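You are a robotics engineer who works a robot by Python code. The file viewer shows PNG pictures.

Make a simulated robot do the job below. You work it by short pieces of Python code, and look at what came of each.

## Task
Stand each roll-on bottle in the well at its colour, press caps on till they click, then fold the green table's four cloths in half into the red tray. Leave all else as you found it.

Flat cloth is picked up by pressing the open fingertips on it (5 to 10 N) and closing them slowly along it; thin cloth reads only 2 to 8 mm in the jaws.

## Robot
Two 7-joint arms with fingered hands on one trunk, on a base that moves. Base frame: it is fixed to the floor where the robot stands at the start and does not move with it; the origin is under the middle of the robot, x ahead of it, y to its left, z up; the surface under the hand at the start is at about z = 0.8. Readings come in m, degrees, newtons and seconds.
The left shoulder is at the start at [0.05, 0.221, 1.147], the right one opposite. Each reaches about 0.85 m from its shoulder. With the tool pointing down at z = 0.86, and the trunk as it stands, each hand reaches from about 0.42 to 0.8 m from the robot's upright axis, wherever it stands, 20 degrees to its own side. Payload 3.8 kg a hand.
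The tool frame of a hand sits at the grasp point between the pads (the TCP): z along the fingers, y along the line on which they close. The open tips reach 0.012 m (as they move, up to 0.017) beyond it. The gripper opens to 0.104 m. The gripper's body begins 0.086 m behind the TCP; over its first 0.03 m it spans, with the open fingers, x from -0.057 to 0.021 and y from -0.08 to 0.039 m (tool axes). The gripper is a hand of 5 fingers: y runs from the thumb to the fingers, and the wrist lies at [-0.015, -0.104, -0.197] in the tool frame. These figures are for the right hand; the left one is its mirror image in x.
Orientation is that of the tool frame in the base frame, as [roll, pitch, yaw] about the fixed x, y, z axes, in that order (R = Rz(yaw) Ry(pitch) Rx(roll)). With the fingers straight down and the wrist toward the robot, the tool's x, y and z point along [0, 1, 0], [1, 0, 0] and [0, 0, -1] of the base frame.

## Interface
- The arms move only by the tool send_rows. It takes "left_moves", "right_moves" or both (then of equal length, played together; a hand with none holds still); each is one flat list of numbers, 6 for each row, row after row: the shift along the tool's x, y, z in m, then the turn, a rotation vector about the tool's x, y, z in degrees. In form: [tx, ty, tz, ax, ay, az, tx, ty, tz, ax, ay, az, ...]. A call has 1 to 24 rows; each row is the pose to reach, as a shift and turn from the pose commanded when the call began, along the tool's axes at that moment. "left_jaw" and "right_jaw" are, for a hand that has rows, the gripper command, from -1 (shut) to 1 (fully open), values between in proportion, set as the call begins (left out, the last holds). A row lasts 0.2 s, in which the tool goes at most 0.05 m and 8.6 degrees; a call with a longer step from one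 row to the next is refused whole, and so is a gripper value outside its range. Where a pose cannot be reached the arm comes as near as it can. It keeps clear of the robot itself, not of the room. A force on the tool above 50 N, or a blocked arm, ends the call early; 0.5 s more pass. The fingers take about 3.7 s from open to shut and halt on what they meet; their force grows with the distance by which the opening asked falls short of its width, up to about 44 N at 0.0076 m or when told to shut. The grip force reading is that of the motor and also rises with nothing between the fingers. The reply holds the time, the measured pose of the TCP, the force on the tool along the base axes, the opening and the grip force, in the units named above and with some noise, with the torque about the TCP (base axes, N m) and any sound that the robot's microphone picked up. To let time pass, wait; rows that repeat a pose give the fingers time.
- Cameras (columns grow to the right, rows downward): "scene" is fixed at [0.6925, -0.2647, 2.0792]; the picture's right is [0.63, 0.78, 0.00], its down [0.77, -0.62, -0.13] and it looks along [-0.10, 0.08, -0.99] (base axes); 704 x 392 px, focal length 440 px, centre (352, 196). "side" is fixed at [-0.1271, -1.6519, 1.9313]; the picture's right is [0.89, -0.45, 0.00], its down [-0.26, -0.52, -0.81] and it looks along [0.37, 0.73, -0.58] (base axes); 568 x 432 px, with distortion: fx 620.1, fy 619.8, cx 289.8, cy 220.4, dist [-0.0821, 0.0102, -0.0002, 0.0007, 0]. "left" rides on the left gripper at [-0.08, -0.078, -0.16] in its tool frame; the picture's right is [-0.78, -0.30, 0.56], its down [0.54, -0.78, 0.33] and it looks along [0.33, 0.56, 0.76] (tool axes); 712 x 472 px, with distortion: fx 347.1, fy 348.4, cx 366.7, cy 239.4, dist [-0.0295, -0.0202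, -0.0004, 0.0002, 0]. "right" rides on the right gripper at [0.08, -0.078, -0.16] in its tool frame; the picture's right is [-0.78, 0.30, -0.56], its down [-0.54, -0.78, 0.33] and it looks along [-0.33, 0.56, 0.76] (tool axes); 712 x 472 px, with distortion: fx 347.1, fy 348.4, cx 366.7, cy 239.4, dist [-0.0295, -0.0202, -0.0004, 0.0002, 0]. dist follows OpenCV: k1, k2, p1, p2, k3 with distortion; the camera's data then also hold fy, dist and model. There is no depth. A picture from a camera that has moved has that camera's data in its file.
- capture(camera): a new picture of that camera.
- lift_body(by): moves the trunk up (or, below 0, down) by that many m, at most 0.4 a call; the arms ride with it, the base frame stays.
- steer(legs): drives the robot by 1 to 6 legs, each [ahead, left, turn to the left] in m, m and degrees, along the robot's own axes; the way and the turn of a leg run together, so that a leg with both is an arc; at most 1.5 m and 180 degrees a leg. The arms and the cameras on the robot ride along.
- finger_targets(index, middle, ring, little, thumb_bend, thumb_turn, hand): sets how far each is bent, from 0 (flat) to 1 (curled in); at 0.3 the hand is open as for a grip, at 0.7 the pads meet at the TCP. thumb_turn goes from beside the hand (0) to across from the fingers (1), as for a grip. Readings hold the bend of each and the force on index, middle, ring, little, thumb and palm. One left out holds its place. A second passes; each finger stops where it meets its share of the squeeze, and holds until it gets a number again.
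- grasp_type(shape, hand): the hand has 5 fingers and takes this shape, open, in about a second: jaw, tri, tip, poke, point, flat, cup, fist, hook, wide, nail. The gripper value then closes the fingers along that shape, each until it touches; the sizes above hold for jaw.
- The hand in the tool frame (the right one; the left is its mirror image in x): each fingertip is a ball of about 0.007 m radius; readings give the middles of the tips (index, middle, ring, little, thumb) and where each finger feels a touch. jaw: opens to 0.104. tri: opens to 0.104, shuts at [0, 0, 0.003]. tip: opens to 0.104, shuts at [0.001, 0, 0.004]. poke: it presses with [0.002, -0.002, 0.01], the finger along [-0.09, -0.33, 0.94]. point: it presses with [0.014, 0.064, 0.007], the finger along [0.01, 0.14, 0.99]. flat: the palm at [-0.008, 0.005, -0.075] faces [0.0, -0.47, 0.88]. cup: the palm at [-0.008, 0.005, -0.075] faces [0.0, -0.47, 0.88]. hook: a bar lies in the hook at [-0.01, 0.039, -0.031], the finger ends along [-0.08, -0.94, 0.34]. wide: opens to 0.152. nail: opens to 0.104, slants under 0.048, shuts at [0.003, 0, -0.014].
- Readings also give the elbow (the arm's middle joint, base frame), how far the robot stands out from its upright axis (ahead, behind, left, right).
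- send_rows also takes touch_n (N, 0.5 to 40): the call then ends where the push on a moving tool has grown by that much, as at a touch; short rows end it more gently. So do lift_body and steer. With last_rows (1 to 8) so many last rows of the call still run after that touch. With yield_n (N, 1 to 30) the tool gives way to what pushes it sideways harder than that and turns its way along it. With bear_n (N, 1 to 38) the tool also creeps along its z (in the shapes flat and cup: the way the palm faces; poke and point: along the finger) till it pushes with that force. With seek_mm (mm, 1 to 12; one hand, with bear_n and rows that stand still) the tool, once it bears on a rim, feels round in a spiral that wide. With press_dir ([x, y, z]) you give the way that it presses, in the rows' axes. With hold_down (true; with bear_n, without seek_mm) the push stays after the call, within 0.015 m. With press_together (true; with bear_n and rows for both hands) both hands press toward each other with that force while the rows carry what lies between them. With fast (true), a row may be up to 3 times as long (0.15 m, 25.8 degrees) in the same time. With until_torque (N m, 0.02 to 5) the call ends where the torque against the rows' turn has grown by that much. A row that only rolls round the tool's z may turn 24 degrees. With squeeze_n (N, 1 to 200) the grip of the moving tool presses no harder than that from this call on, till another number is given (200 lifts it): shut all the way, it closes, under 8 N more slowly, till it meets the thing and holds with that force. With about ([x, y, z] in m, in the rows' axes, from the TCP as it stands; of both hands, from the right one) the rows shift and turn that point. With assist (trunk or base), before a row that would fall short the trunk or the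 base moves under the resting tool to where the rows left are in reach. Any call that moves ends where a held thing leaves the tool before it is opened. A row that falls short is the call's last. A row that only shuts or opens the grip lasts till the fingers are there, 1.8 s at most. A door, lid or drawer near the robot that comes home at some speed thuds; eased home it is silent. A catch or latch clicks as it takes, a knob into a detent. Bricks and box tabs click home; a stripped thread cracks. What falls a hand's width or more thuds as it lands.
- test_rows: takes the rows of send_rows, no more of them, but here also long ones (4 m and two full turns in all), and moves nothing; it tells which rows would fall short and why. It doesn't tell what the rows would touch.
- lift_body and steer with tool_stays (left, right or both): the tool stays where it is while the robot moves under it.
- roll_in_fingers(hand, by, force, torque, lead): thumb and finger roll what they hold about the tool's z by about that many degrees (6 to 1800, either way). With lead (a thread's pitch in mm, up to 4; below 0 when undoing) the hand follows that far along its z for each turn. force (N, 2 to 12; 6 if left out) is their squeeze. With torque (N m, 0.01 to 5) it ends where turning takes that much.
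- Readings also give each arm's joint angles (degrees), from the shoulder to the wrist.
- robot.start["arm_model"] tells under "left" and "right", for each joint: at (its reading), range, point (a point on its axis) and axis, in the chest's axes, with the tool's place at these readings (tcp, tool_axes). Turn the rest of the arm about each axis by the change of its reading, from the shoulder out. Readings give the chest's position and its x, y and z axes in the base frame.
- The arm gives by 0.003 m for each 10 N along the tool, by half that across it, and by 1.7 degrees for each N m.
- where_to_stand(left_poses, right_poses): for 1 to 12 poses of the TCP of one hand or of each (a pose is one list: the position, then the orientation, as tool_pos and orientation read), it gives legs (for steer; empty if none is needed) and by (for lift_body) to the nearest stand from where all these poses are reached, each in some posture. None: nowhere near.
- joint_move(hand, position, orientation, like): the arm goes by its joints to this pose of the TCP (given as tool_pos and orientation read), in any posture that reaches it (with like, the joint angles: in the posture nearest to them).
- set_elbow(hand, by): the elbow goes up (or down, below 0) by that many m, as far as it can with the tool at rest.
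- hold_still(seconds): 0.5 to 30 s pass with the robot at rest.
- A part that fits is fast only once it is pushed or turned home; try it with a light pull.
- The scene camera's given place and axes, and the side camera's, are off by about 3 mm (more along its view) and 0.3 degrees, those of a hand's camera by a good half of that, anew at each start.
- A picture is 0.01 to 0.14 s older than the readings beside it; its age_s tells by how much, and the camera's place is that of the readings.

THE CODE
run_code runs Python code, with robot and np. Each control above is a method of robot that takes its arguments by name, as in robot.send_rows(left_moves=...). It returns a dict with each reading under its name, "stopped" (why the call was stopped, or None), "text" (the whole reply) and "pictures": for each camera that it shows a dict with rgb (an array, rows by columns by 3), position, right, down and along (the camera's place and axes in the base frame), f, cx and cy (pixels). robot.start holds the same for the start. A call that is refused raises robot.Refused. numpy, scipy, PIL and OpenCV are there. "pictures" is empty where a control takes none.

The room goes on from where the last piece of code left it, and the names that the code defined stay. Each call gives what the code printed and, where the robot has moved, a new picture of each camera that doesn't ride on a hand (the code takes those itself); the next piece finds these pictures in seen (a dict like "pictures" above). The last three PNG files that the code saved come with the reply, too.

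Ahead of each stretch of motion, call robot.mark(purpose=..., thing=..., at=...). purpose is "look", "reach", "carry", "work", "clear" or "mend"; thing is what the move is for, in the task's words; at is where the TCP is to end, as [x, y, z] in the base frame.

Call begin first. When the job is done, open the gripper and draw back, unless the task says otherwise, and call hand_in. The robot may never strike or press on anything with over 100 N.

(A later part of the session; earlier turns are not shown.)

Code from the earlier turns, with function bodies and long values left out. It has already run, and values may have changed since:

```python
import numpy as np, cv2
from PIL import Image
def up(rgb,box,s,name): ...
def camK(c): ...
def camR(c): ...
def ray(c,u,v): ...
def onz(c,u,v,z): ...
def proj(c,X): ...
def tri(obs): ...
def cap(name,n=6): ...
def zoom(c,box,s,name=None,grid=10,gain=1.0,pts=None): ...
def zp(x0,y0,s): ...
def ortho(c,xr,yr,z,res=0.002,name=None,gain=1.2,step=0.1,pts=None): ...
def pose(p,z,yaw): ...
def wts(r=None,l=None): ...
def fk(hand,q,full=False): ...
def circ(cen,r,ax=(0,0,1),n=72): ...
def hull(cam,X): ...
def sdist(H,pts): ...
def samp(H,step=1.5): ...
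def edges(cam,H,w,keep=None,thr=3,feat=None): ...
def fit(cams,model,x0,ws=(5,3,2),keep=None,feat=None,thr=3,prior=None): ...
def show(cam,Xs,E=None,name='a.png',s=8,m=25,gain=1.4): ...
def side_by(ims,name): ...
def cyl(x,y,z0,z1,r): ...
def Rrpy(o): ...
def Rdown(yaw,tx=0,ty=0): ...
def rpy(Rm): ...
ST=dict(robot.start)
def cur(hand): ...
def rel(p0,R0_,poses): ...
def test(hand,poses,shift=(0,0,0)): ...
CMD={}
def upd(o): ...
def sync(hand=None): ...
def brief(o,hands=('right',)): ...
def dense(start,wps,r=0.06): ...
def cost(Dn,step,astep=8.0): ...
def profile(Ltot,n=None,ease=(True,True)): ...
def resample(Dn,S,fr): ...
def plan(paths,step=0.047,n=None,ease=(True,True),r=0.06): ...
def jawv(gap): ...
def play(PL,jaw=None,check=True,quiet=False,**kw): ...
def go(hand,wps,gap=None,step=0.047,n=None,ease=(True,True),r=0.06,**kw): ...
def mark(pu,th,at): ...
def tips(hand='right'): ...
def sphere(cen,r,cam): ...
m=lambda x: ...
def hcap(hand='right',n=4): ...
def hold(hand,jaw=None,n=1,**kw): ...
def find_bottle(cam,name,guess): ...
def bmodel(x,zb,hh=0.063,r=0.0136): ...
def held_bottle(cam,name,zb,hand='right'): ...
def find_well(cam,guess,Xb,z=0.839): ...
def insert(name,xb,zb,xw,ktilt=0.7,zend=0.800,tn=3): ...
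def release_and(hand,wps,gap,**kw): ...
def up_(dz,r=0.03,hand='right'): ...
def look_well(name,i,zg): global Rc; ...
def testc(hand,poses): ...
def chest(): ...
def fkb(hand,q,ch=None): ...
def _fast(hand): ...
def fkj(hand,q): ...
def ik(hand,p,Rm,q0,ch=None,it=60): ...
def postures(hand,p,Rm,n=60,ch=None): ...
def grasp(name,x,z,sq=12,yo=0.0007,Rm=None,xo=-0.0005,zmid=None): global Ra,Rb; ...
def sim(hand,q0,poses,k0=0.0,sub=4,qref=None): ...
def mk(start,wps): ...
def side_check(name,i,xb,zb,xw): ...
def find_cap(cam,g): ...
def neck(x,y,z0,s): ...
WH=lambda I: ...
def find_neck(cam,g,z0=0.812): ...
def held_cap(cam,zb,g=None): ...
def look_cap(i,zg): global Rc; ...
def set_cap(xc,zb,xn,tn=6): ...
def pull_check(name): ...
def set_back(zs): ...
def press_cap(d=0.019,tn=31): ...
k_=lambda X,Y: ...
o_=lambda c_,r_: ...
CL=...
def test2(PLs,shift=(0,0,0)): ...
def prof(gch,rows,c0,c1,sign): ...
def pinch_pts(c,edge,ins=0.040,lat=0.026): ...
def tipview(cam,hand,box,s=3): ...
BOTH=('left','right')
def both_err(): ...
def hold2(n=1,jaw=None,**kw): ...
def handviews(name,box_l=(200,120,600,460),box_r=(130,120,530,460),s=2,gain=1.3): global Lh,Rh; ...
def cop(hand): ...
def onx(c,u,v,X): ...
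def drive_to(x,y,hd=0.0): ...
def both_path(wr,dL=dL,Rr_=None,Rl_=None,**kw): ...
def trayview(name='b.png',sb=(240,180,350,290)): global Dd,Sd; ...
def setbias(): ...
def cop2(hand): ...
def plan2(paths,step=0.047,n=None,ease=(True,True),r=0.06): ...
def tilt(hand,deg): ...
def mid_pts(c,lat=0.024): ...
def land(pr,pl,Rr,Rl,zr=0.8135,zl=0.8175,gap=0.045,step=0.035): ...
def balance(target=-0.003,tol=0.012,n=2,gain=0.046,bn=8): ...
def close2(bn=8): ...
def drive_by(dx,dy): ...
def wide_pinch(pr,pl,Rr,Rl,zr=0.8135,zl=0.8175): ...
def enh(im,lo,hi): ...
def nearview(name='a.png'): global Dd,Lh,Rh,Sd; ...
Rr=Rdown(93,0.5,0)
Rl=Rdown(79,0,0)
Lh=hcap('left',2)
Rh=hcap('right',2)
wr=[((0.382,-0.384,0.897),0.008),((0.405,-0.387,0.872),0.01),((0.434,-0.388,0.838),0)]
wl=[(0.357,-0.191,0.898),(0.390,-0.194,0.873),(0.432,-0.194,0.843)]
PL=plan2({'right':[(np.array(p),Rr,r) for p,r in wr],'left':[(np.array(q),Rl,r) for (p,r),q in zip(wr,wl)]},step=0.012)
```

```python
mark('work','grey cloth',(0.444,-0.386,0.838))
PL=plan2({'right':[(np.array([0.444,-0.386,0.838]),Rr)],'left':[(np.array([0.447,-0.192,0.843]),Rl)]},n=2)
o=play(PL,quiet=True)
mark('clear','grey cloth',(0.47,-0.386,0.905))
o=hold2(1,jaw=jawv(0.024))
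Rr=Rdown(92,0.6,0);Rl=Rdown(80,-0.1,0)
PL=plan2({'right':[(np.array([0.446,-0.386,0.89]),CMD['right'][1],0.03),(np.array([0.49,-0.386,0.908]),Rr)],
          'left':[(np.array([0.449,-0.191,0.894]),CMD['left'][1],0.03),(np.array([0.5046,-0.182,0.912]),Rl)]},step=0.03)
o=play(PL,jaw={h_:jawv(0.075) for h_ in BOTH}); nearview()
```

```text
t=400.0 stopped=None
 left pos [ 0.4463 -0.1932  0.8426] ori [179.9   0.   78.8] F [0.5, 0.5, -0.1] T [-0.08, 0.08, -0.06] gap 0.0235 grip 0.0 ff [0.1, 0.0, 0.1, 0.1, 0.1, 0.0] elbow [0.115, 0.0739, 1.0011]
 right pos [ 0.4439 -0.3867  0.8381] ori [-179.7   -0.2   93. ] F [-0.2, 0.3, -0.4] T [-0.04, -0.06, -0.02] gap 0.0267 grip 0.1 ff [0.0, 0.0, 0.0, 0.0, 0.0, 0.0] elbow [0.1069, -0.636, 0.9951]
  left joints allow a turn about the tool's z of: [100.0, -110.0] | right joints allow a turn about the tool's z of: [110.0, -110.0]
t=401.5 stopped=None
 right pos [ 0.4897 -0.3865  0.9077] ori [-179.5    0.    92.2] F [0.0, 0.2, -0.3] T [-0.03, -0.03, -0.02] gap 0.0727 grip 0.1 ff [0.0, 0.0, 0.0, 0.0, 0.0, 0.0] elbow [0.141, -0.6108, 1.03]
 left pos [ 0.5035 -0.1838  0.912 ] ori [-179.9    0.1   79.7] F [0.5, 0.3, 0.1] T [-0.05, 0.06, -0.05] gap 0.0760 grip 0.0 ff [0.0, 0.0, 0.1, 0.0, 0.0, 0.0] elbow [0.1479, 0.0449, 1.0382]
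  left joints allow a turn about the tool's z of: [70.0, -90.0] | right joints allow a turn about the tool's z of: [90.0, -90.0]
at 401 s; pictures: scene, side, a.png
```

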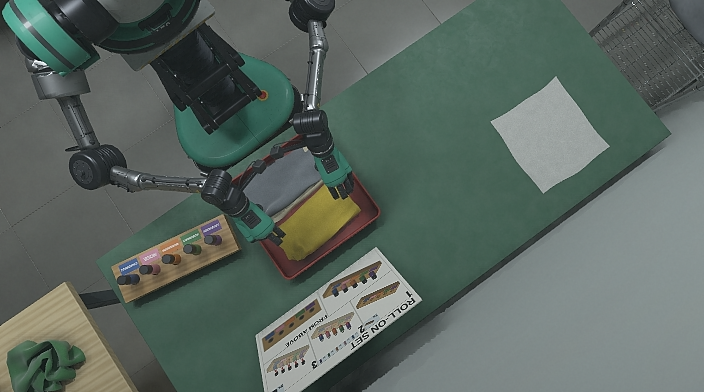

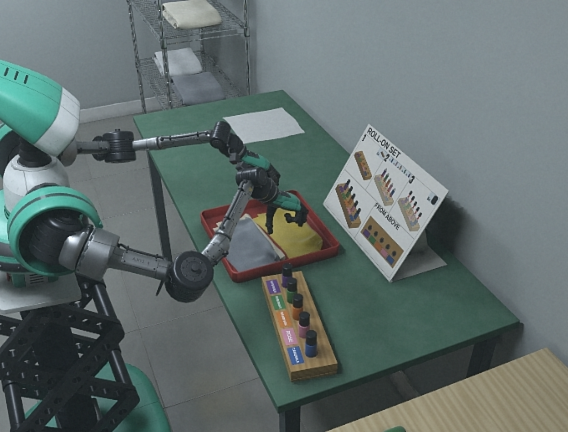

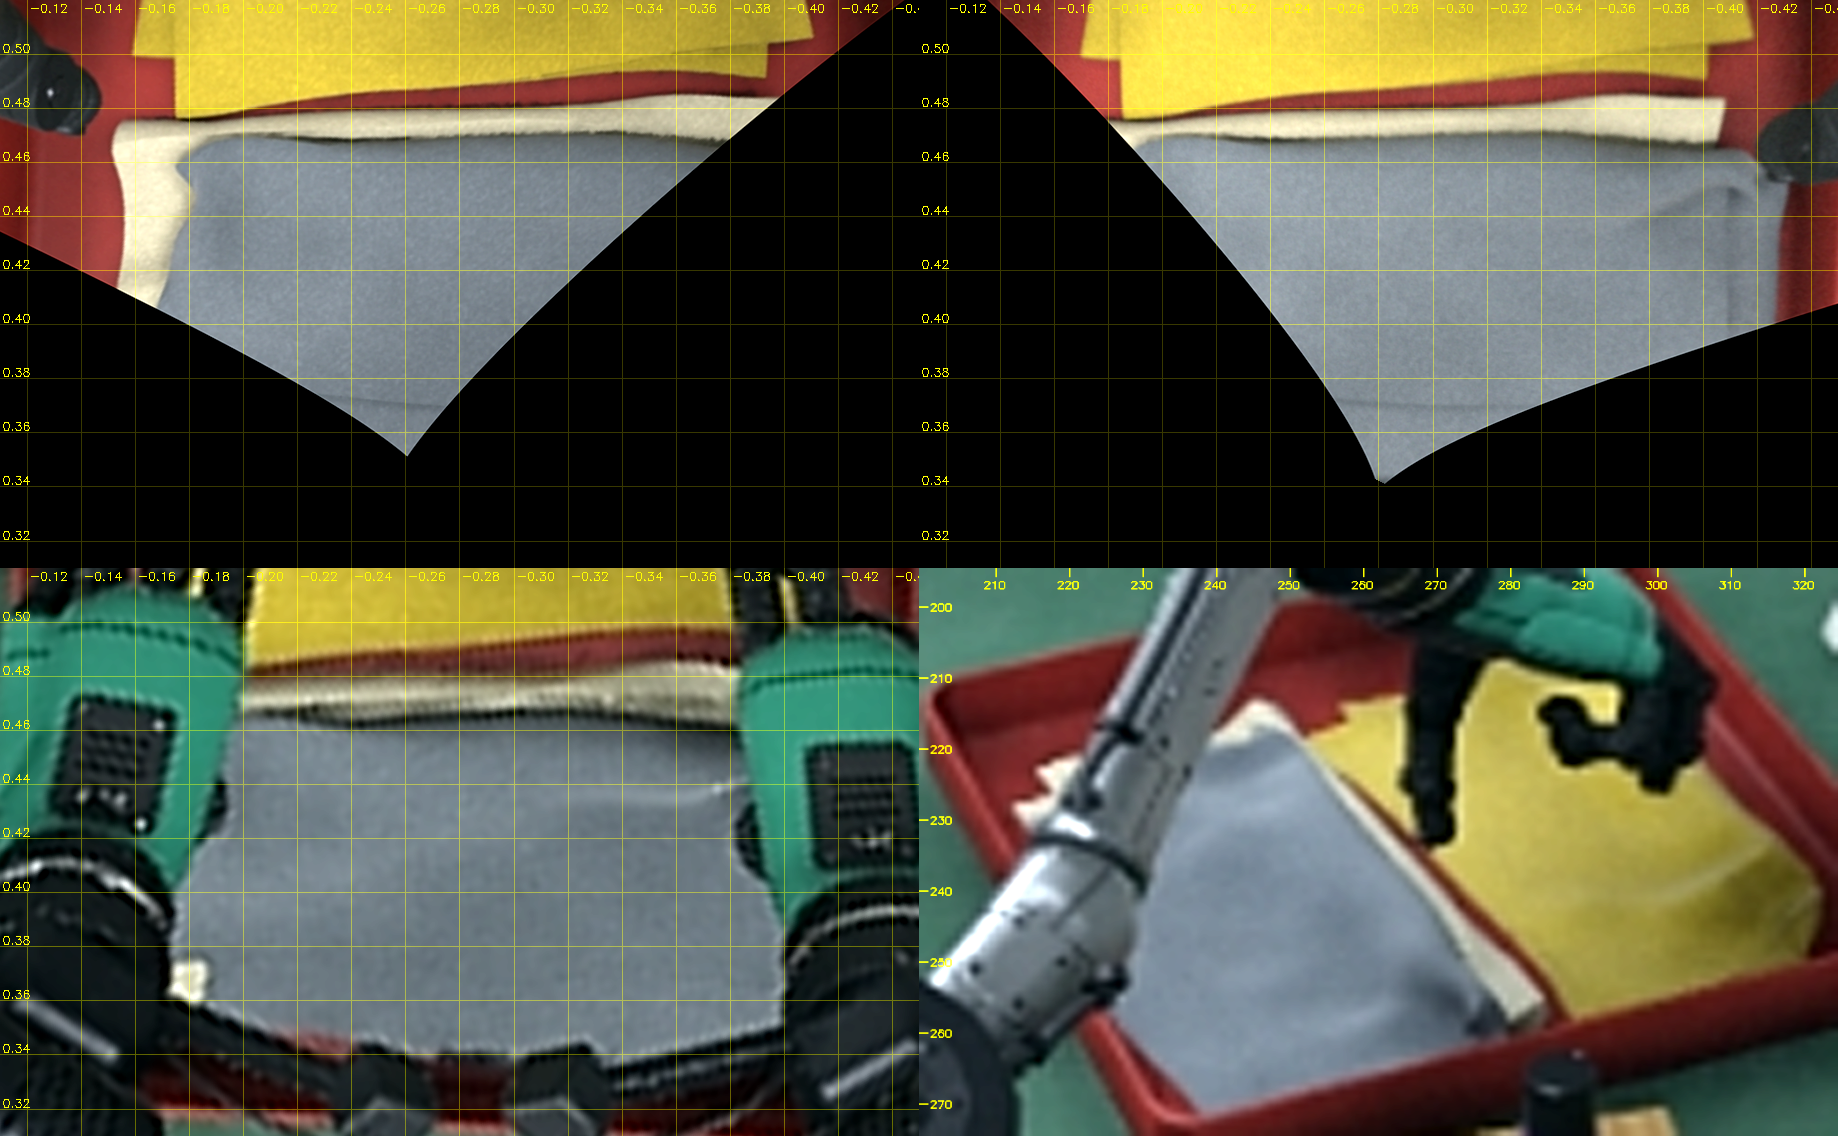

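```python
Sd=cap('scene',3);Dd=cap('side',3)
Image.fromarray(cv2.resize(Sd['rgb'],None,fx=2,fy=2,interpolation=cv2.INTER_CUBIC)).save('a.png')
Image.fromarray(cv2.resize(Dd['rgb'],None,fx=2,fy=2,interpolation=cv2.INTER_CUBIC)).save('b.png')
ortho(Sd,(0.25,1.0),(-0.5,0.7),0.802,0.0009,'c.png',step=0.05)
print(ST['text'])
```

```text
time: 401.5
left_tool_pos: [0.5035, -0.1838, 0.912]
left_orientation: [-179.9, 0.1, 79.7]
left_force: [0.5, 0.3, 0.1]
left_torque: [-0.05, 0.06, -0.05]
left_finger_gap: 0.076
left_gripper_force: 0.0
left_shape: jaw
left_bend: [0.41, 0.41, 0.41, 0.43, 0.41, 0.99]
left_finger forces: [0.0, 0.0, 0.1, 0.0, 0.0, 0.0]
left_fingertips: [[-0.006, 0.0443, 0.0039], [0.0107, 0.0449, 0.004], [0.0275, 0.0449, 0.0003], [0.0419, 0.0439, -0.0131], [-0.0001, -0.0453, 0.0036]]
left_joint angles: [71.1, 24.5, -55.3, 78.4, 41.4, -73.5, 32.0]
left_elbow: [0.1479, 0.0449, 1.0382]
right_tool_pos: [0.4897, -0.3865, 0.9077]
right_orientation: [-179.5, 0.0, 92.2]
right_force: [0.0, 0.2, -0.3]
right_torque: [-0.03, -0.03, -0.02]
right_finger_gap: 0.0727
right_gripper_force: 0.1
right_shape: tri
right_bend: [0.41, 0.41, 0.95, 0.96, 0.43, 0.99]
right_finger forces: [0.0, 0.0, 0.0, 0.0, 0.0, 0.0]
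right_fingertips: [[0.0087, 0.0429, 0.0042], [-0.0082, 0.0445, 0.0052], [-0.0244, -0.0069, -0.0549], [-0.0356, -0.0075, -0.0622], [0.0002, -0.045, 0.003]]
right_joint angles: [68.4, 27.7, -54.3, 84.4, 36.8, -78.4, 41.4]
right_elbow: [0.141, -0.6108, 1.03]
left joints allow a turn about the tool's z of: [70.0, -90.0]
right joints allow a turn about the tool's z of: [90.0, -90.0]
trunk travel left (down, up): [-0.225, 0.231]
robot x, y, heading: [-0.1523, -0.2759, 0.3]
stands out: [0.73, 0.39, 0.4, 0.42]
chest position: [-0.1427, -0.2766, 1.1533]
chest axes: [[0.9901, 0.0055, -0.1402], [-0.0056, 1.0, 0.0], [0.1402, 0.0008, 0.9901]]
at 401 s; pictures: a.png, b.png, c.png
```

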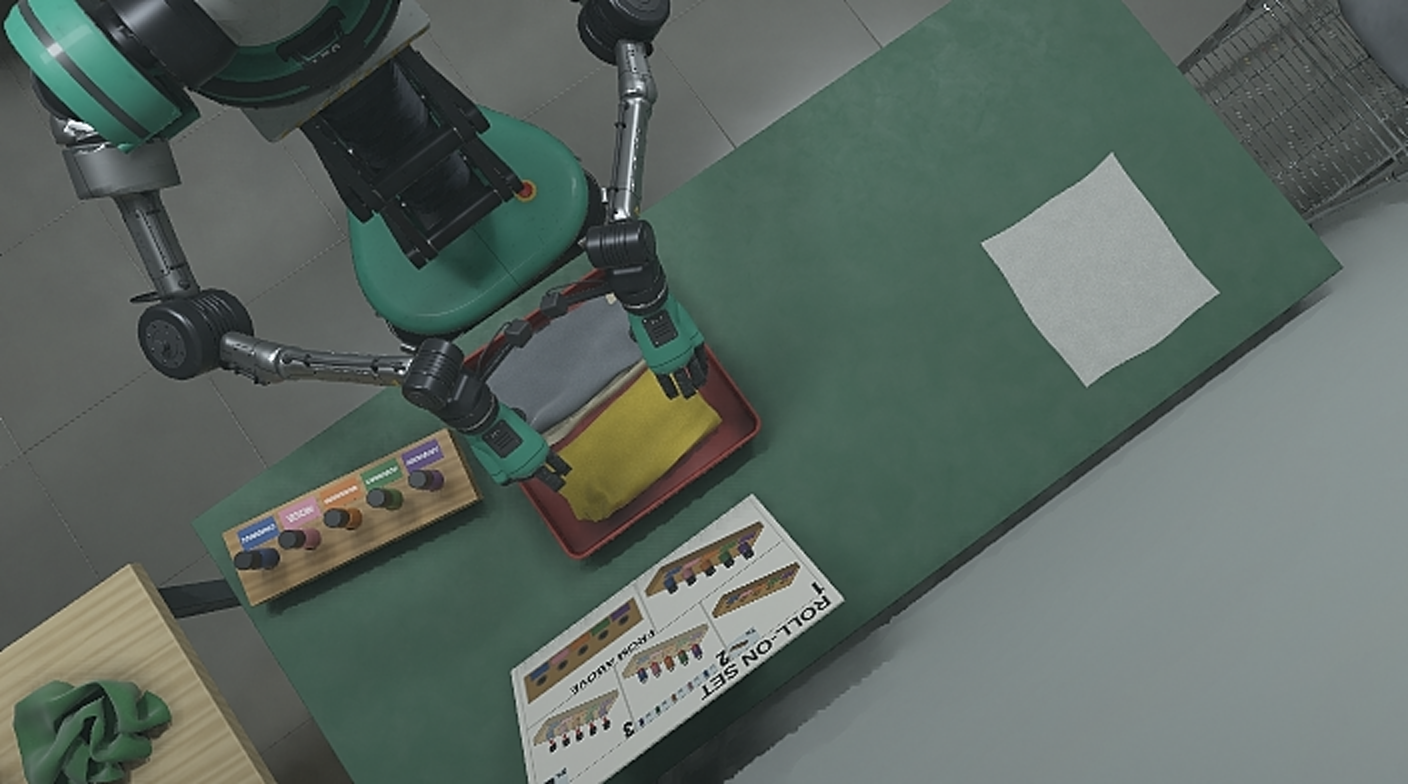

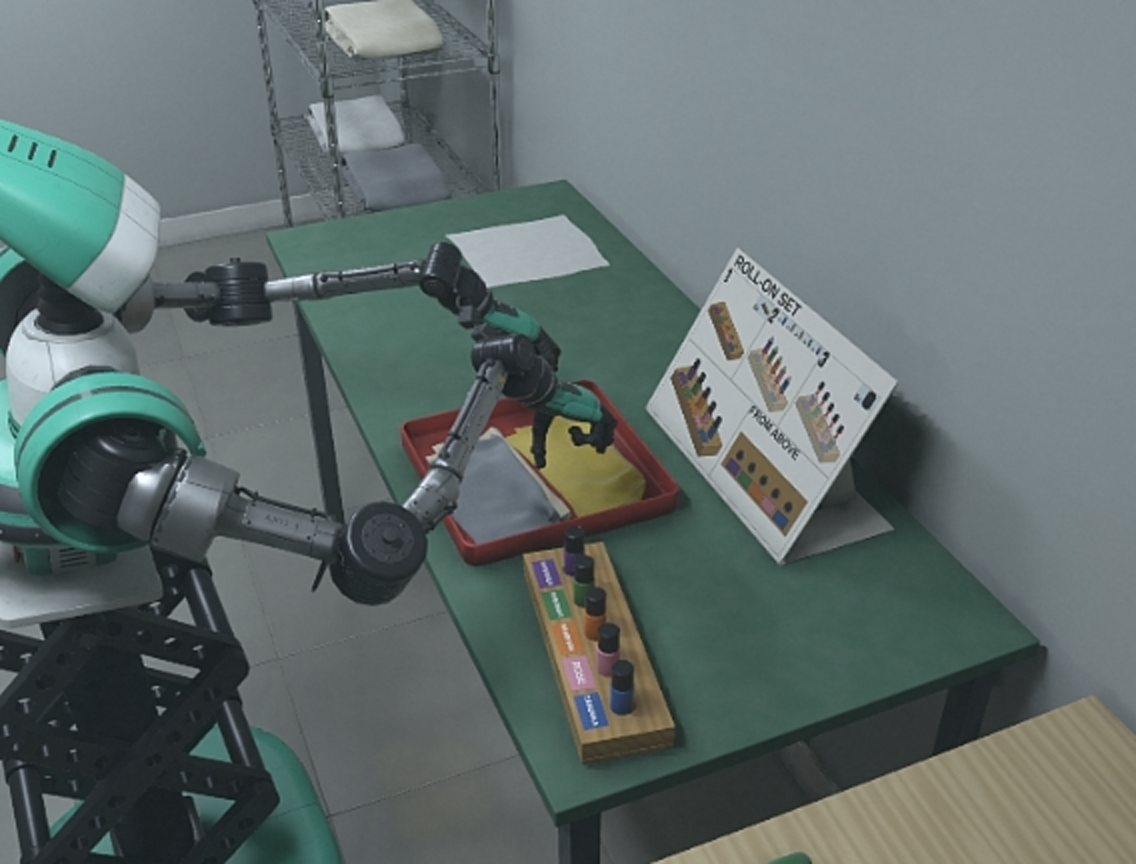

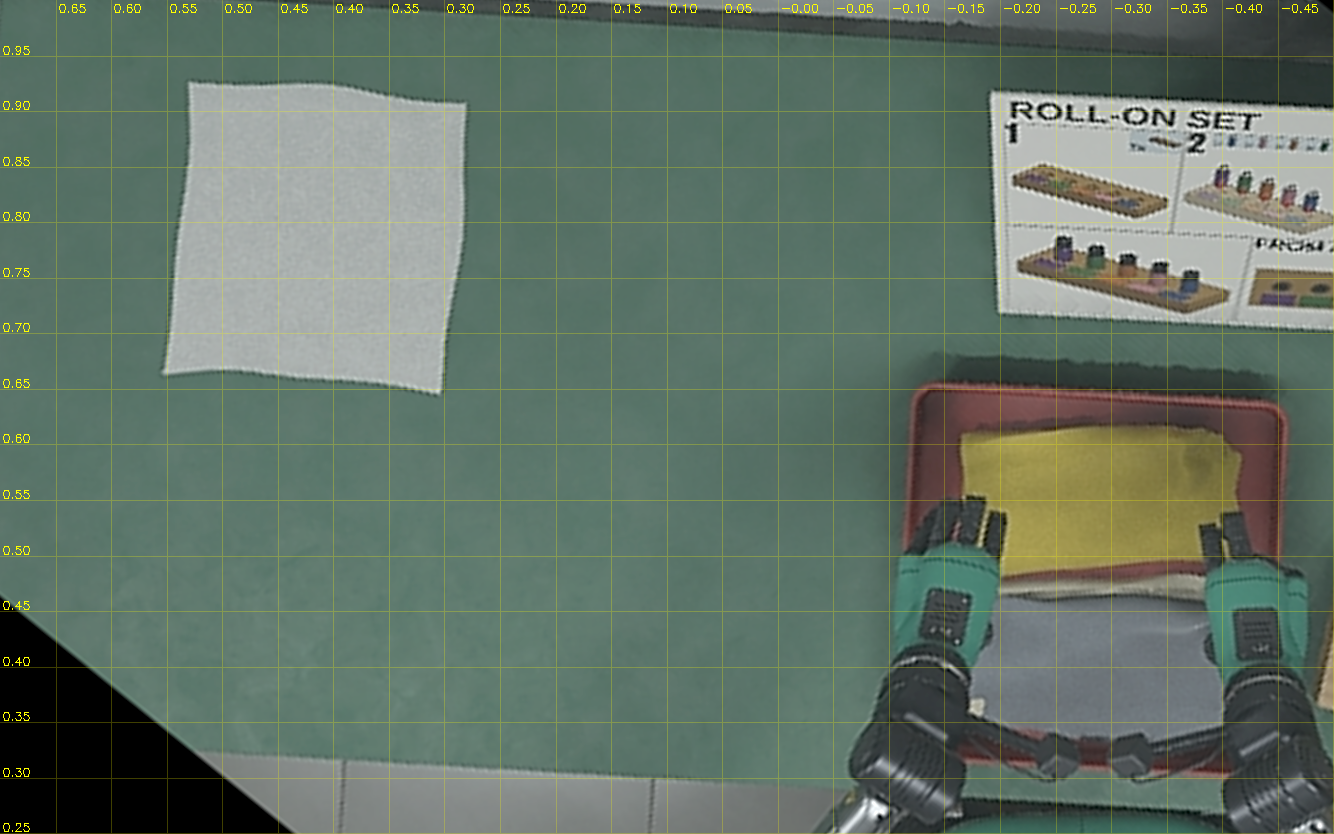

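```python
Sd=cap('scene',3)
a=ortho(Sd,(-0.3,0.45),(-0.7,0.15),0.25,0.0012,None,step=0.1,gain=1.5)
Image.fromarray(a).save('a.png')
pr,pl,yw=mid_pts(CL['white']);print(pr,pl,yw)
Rr=Rdown(91.5,0.6,0);Rl=Rdown(79.5,0.0,0)
bx,by,_=ST['robot x, y, heading']
for B in [(0.06,0.37),(0.07,0.39),(0.08,0.40)]:
    sh=np.array([B[0]-bx,B[1]-by,0])
    PLs={'right':[(np.array([pr[0],pr[1],0.86]),Rr),(np.array([pr[0],pr[1],0.806]),Rr),(np.array([pr[0],pr[1],0.99]),Rr)],
         'left':[(np.array([pl[0],pl[1],0.86]),Rl),(np.array([pl[0],pl[1],0.808]),Rl),(np.array([pl[0],pl[1],0.99]),Rl)]}
    print(B,test2(PLs,sh))
```

```text
[0.7785 0.3159] [0.7931 0.5177] 85.87523339385763
(0.06, 0.37) every row is in reach
(0.07, 0.39) every row is in reach
(0.08, 0.4) every row is in reach
at 401 s; pictures: scene, side, a.png
```

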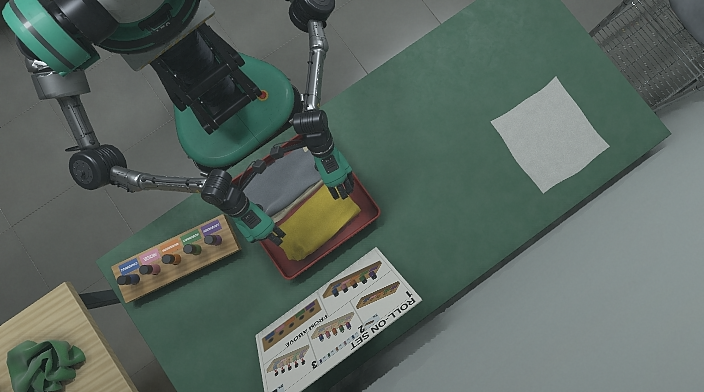

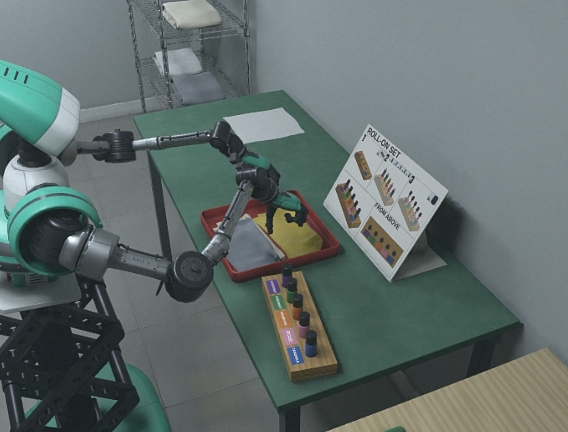

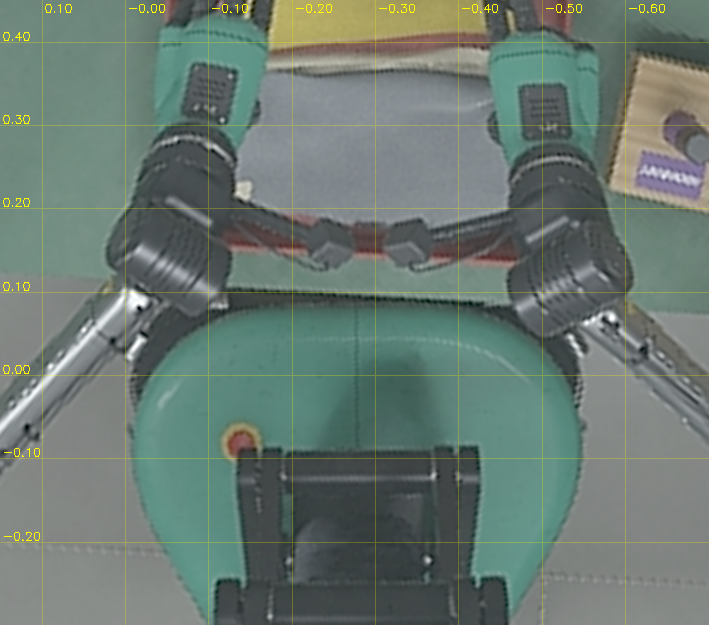

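```python
mark('reach','white cloth',[0.712,0.275,0.908])
o=drive_to(0.07,0.385)
Sd=cap('scene',6);Dd=cap('side',3)
a=ortho(Sd,(0.3,0.68),(-0.48,-0.08),0.812,0.0004,None,step=0.05,gain=1.0)
side_by([zoom(Dd,(190,180,350,290),5,gain=1.3),enh(a,30,180)],'a.png')
Lh=hcap('left',3);Rh=hcap('right',3)
side_by([ortho(Lh,(0.6,0.96),(0.24,0.6),0.805,0.0006,None,step=0.05),ortho(Rh,(0.6,0.96),(0.24,0.6),0.801,0.0006,None,step=0.05),ortho(Sd,(0.6,0.96),(0.24,0.6),0.802,0.0006,None,step=0.05)],'b.png')
```

```text
t=405.2 stopped=None
 left pos [0.7299 0.4798 0.9107] ori [-179.9    0.2   79.6] F [0.4, 0.6, 0.0] T [-0.09, 0.06, -0.06] gap 0.0760 grip 0.1 ff [0.0, 0.1, 0.0, 0.0, 0.0, 0.0] elbow [0.374, 0.709, 1.0381]
 right pos [0.7153 0.2759 0.9081] ori [-179.5    0.1   92. ] F [0.0, 0.7, -0.5] T [-0.08, -0.04, -0.04] gap 0.0727 grip 0.0 ff [0.1, 0.1, 0.0, 0.0, 0.1, 0.0] elbow [0.3661, 0.0519, 1.0299]
[0.0746, 0.389, 0.5]
at 405 s; pictures: scene, side, a.png, b.png
```

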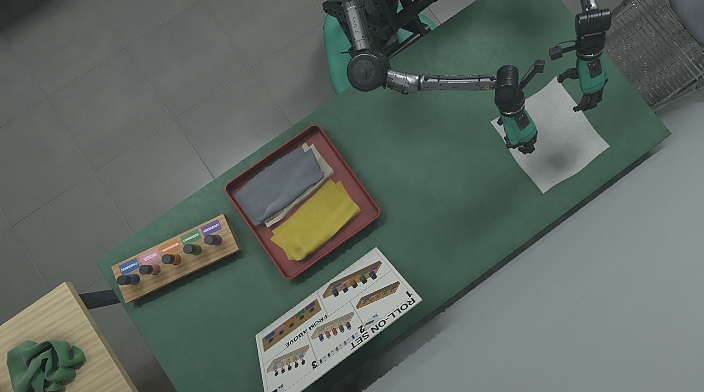

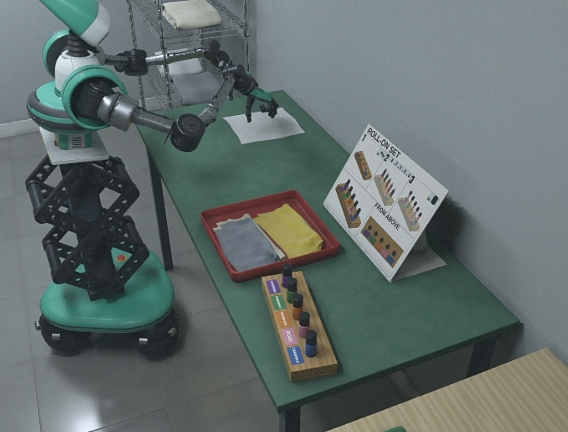

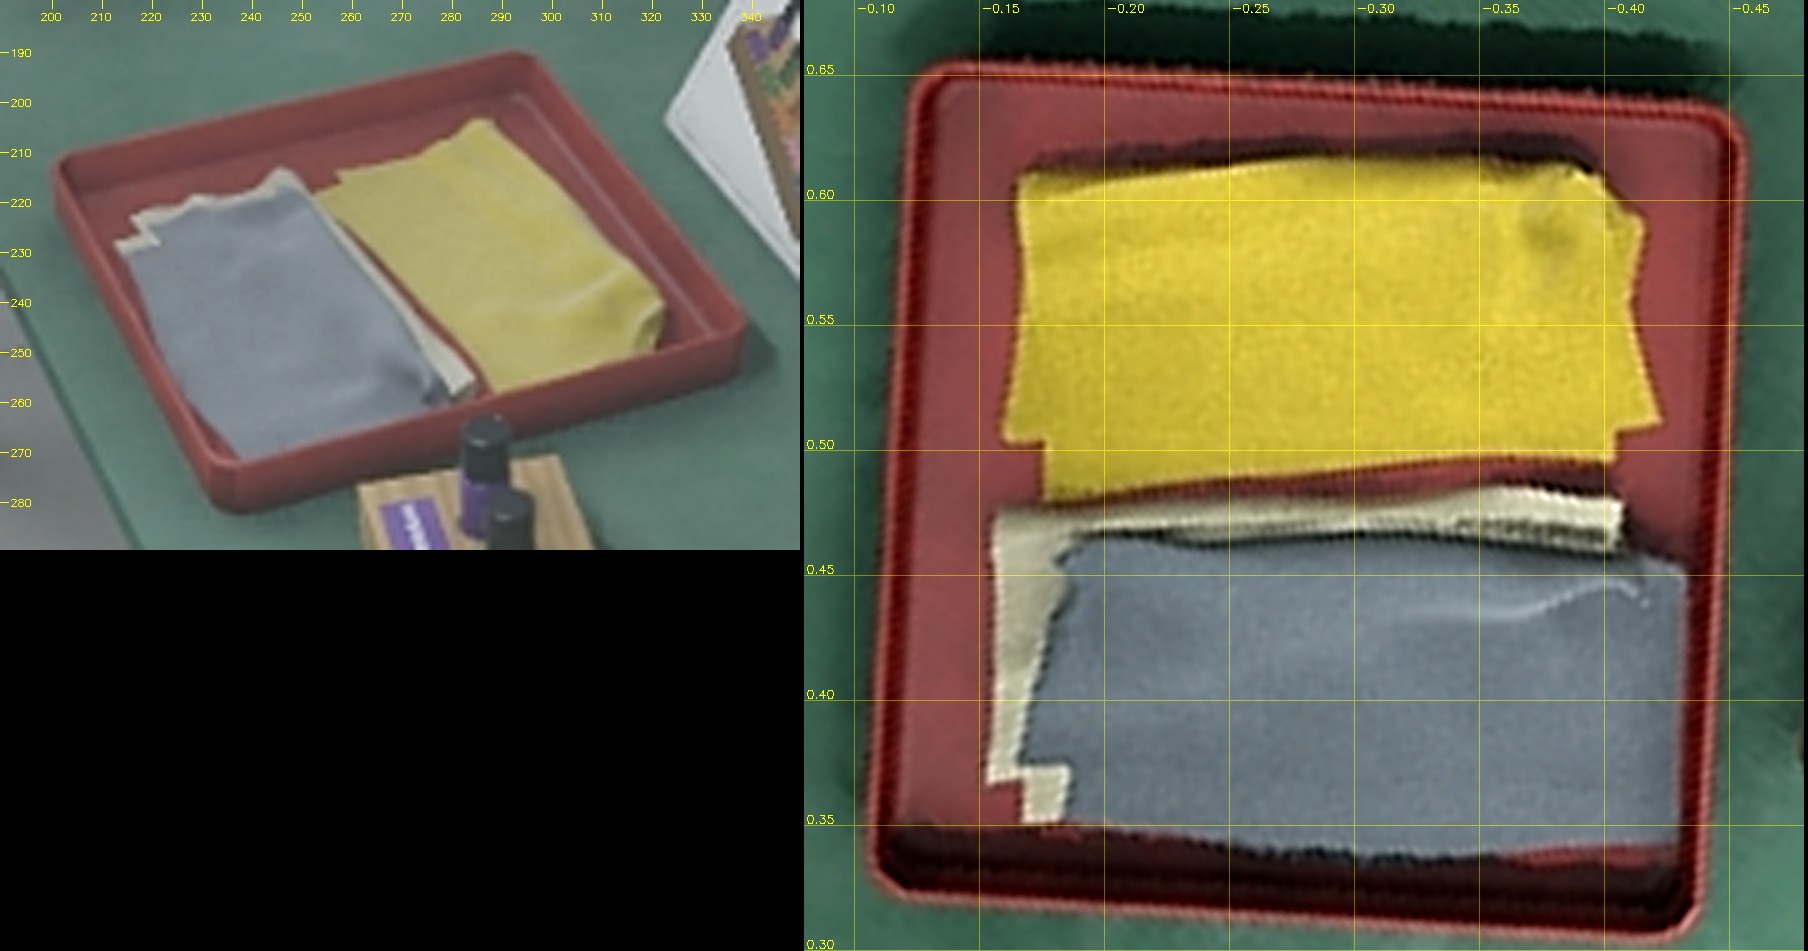

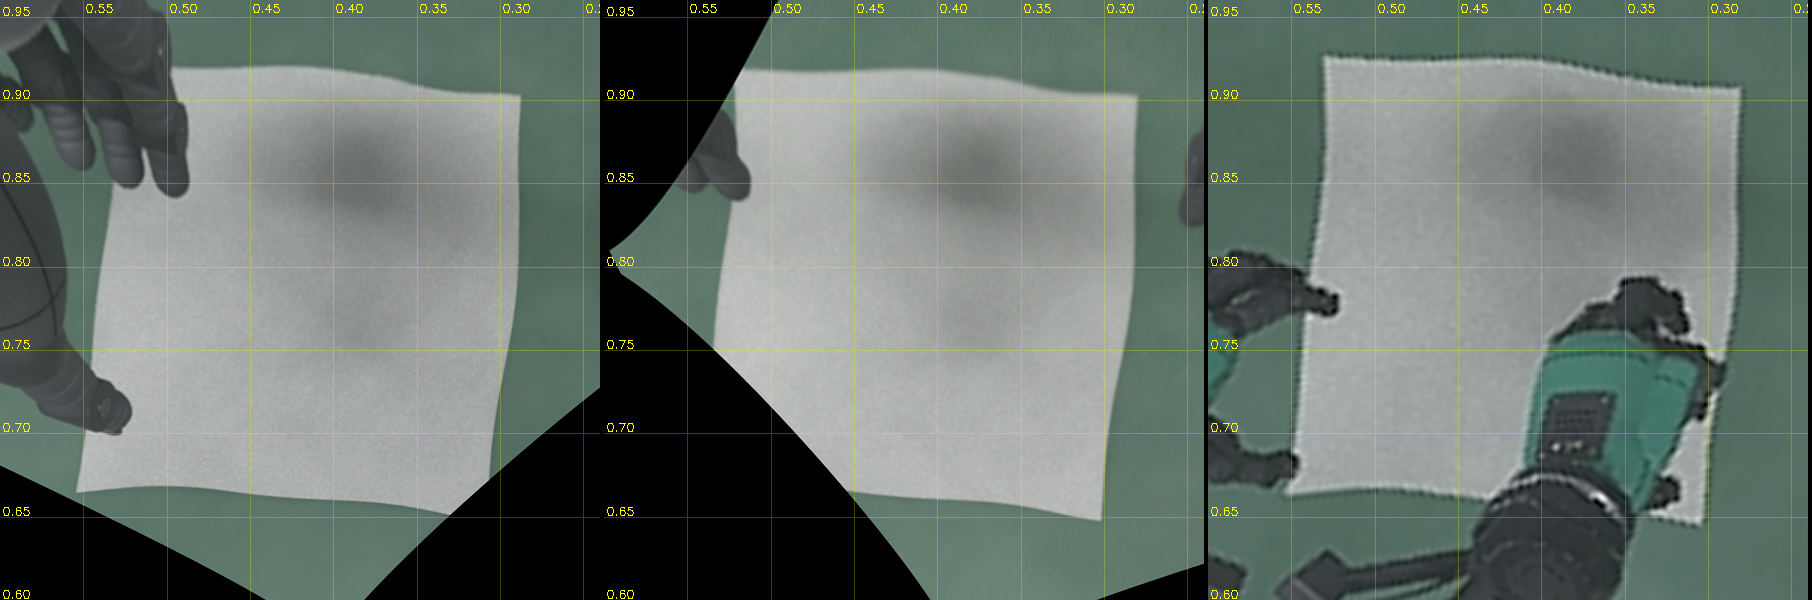

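```python
def wide_pinch2(pr,pl,Rr,Rl,zr=0.8135,zl=0.8175,sq=15):
    sync()
    PL=plan2({'right':[(np.array([pr[0],pr[1],zr+0.035]),Rr,0.025),(np.array([pr[0],pr[1],zr]),Rr)],
              'left':[(np.array([pl[0],pl[1],zl+0.035]),Rl,0.025),(np.array([pl[0],pl[1],zl]),Rl)]},step=0.03)
    o=play(PL)
    if o is None or o['stopped']: return None
    mark('work','white cloth: pinch up at its mid-line',[pr[0],pr[1],0.808])
    setbias(); o=hold2(4,bear_n=8)
    cs={h_:cop2(h_) for h_ in BOTH}; print(cs)
    if any(abs(c[0][1])>0.016 or c[1][2]<5 for c in cs.values()):
        play({h_:[tilt(h_,float(np.clip(-cs[h_][0][1]/0.075,-0.8,0.8))) if abs(cs[h_][0][1])>0.010 else CMD[h_]]*3 for h_ in BOTH},check=False,bear_n=8,quiet=True)
        cs={h_:cop2(h_) for h_ in BOTH}; print(cs)
    if all(abs(c[0][1])<0.022 and c[1][2]>5 for c in cs.values()):
        o=hold2(8,jaw=-1,bear_n=8,squeeze_n=sq)
        for h_ in BOTH: print(h_,cop2(h_),np.round(ST[h_+'_fingertips'],4)[[0,1,4]].tolist())
    return o
pr=np.array([0.778,0.315]);pl=np.array([0.795,0.516])
mark('reach','white cloth',[pr[0],pr[1],0.8135])
o=wide_pinch2(pr,pl,Rdown(91.5,0.6,0),Rdown(79.5,0.0,0))
Lh=hcap('left',3);Rh=hcap('right',3);Sd=cap('scene',4)
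side_by([ortho(Lh,(0.6,0.96),(0.24,0.6),0.805,0.0006,None,step=0.05),ortho(Rh,(0.6,0.96),(0.24,0.6),0.801,0.0006,None,step=0.05),ortho(Sd,(0.6,0.96),(0.24,0.6),0.802,0.0006,None,step=0.05)],'b.png')
handviews('a.png')
```

```text
t=406.9 stopped=None
 right pos [0.777  0.314  0.8132] ori [-179.3    0.1   91.5] F [0.0, 0.2, -0.3] T [-0.04, -0.03, -0.02] gap 0.0730 grip 0.0 ff [0.0, 0.1, 0.1, 0.0, 0.0, 0.0] elbow [0.3869, 0.1382, 1.0229]
 left pos [0.7947 0.5151 0.818 ] ori [-180.    -0.1   79.5] F [0.4, 0.8, 0.0] T [-0.09, 0.06, -0.06] gap 0.0760 grip 0.0 ff [0.0, 0.1, 0.0, 0.0, 0.0, 0.1] elbow [0.3851, 0.6611, 1.0309]
  left joints allow a turn about the tool's z of: [30.0, -50.0] | right joints allow a turn about the tool's z of: [40.0, -50.0]
t=408.1 stopped=None
 left pos [0.7939 0.5149 0.811 ] ori [179.9  -0.2  79.5] F [1.2, 1.3, 7.5] T [0.02, 0.22, -0.02] gap 0.0757 grip 0.1 ff [0.0, 0.0, 0.0, 0.1, 0.0, 0.0] elbow [0.385, 0.657, 1.029]
 right pos [0.7776 0.3139 0.8085] ori [179.9   0.2  91.5] F [-0.2, 0.2, 6.6] T [-0.11, -0.3, -0.04] gap 0.0725 grip 0.1 ff [0.0, 0.0, 0.0, 0.1, 0.0, 0.0] elbow [0.3859, 0.1391, 1.0209]
  left joints allow a turn about the tool's z of: [30.0, -50.0] | right joints allow a turn about the tool's z of: [40.0, -40.0]
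{'left': (array([ 0.0097, -0.0246]), array([0.8, 0.5, 7.5])), 'right': (array([-0.0112,  0.0391]), array([-0.2,  0. ,  6.9]))}
{'left': (array([0.0124, 0.0229]), array([0.2, 1.2, 8.4])), 'right': (array([-0.0087,  0.001 ]), array([1. , 0. , 8.1]))}
at 409 s; pictures: scene, side, b.png, a.png
```

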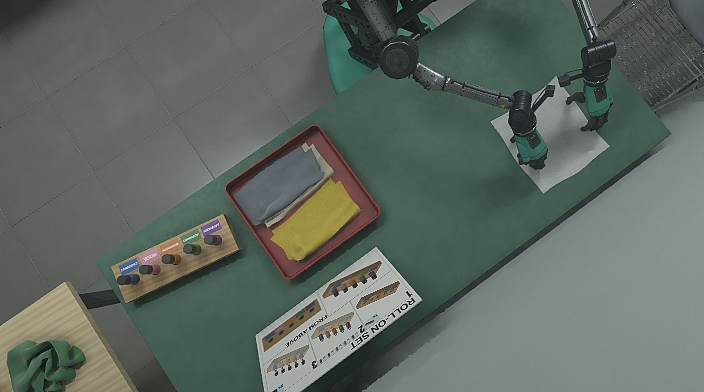

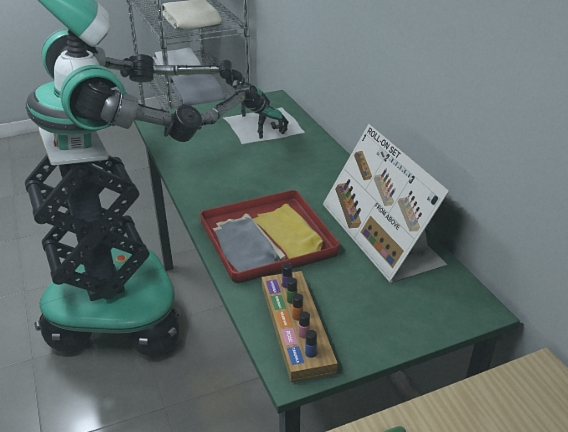

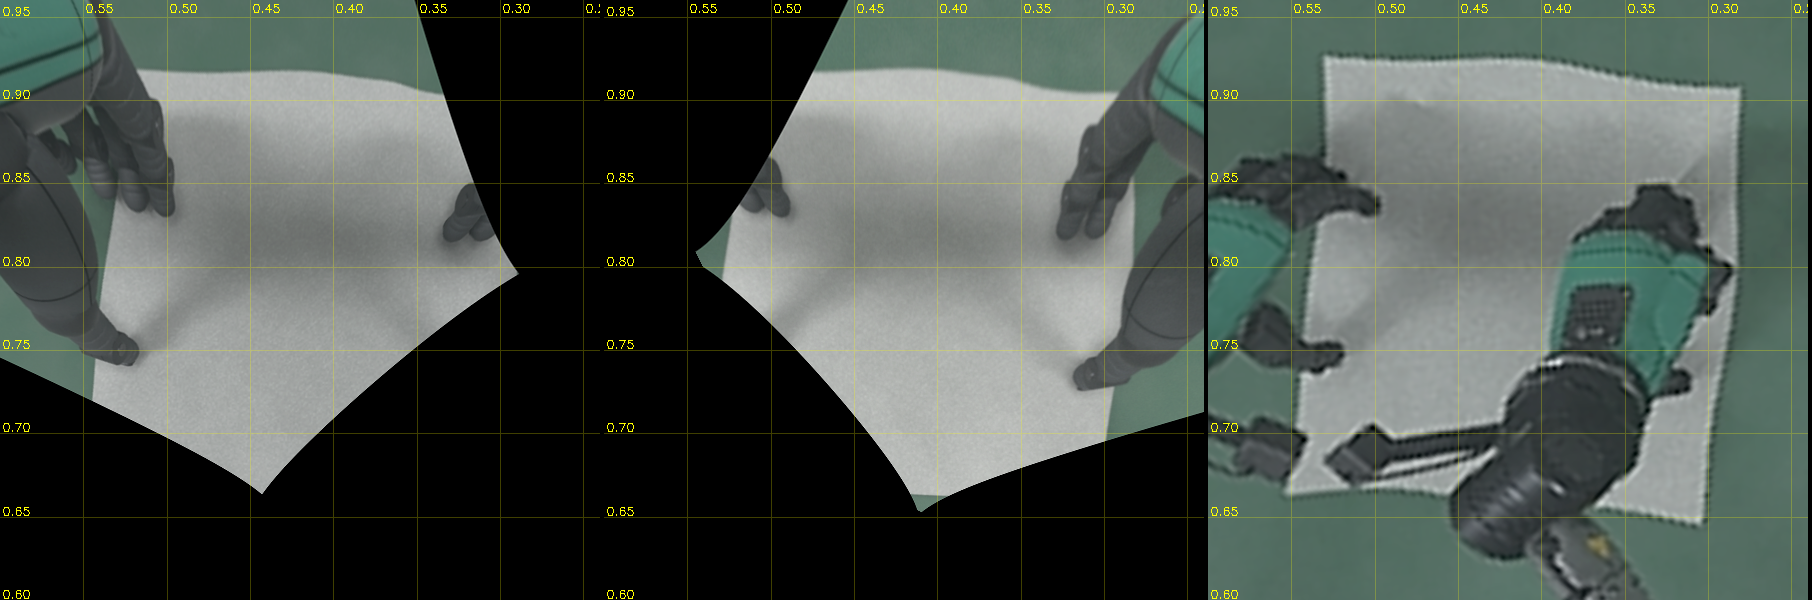

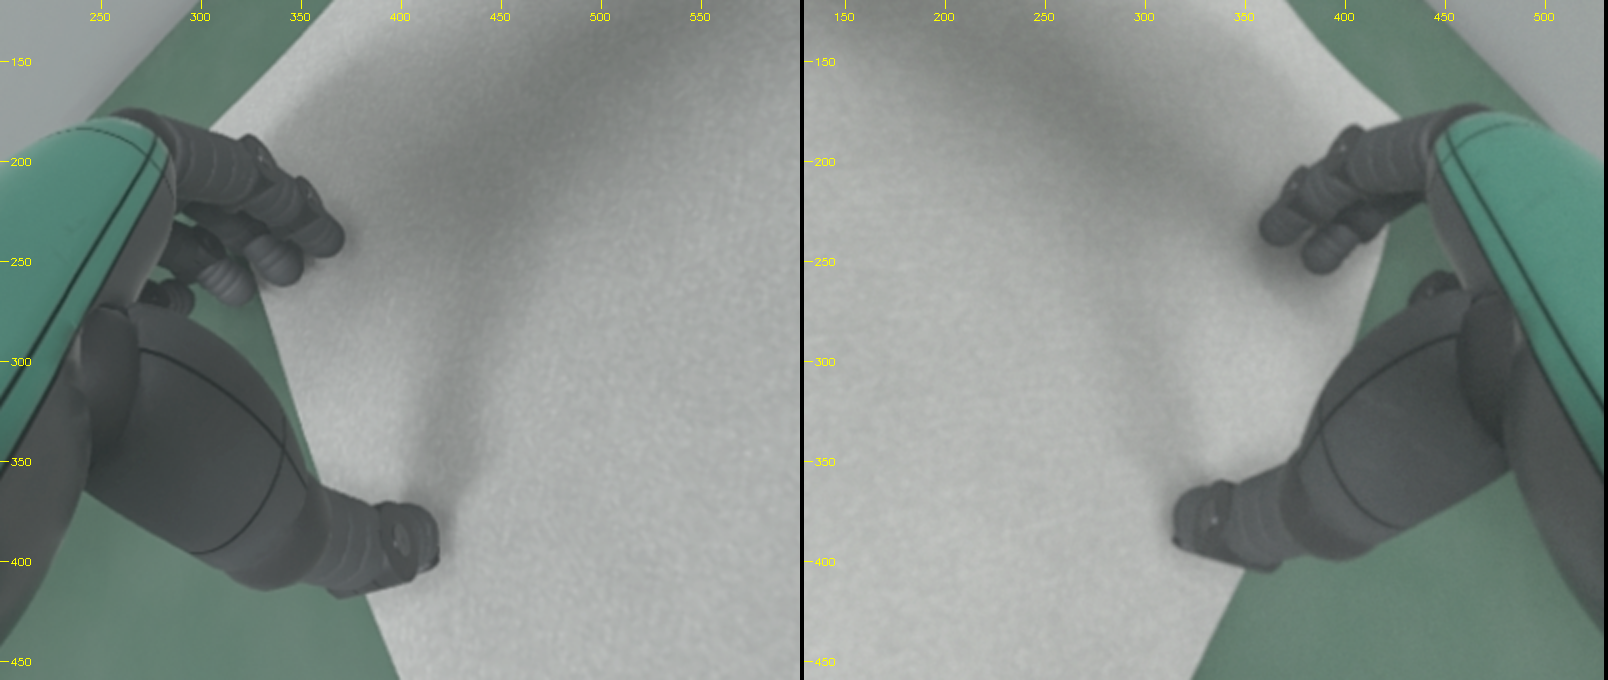

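```python
o=play({'left':[tilt('left',-0.15)]*8,'right':[CMD['right']]*8},{'left':-1,'right':-1},check=False,bear_n=8,squeeze_n=15)
for h_ in BOTH: print(h_,cop2(h_),np.round(ST[h_+'_fingertips'],4)[[0,1,4]].tolist())
Lh=hcap('left',3);Rh=hcap('right',3);Sd=cap('scene',4)
side_by([ortho(Lh,(0.6,0.96),(0.24,0.6),0.805,0.0006,None,step=0.05),ortho(Rh,(0.6,0.96),(0.24,0.6),0.801,0.0006,None,step=0.05),ortho(Sd,(0.6,0.96),(0.24,0.6),0.802,0.0006,None,step=0.05)],'b.png')
handviews('a.png')
```

```text
t=411.3 stopped=None
 left pos [0.7949 0.5143 0.811 ] ori [179.8  -0.2  79.5] F [1.5, 0.8, 7.0] T [0.0, 0.31, -0.06] gap 0.0620 grip 0.0 ff [0.1, 0.1, 0.0, 0.1, 0.0, 0.0] elbow [0.3851, 0.657, 1.029]
 right pos [0.7787 0.3136 0.8092] ori [179.5  -0.2  91.6] F [3.2, -0.5, 7.9] T [0.02, -0.22, -0.05] gap 0.0615 grip 10.4 ff [0.0, 0.0, 0.1, 0.1, 0.0, 0.1] elbow [0.3849, 0.1368, 1.0199]
  left joints allow a turn about the tool's z of: [30.0, -50.0] | right joints allow a turn about the tool's z of: [40.0, -50.0]
left (array([ 0.0058, -0.039 ]), array([1.1, 0. , 7. ])) [[-0.0063, 0.0305, 0.0041], [0.0108, 0.0432, 0.0027], [0.0008, -0.0412, 0.0024]]
right (array([0.0076, 0.0195]), array([ 3.2, -0.7,  8.2])) [[0.0085, 0.0249, 0.0049], [-0.0085, 0.043, 0.0036], [0.0006, -0.0443, 0.0025]]
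at 413 s; pictures: scene, side, b.png, a.png
```

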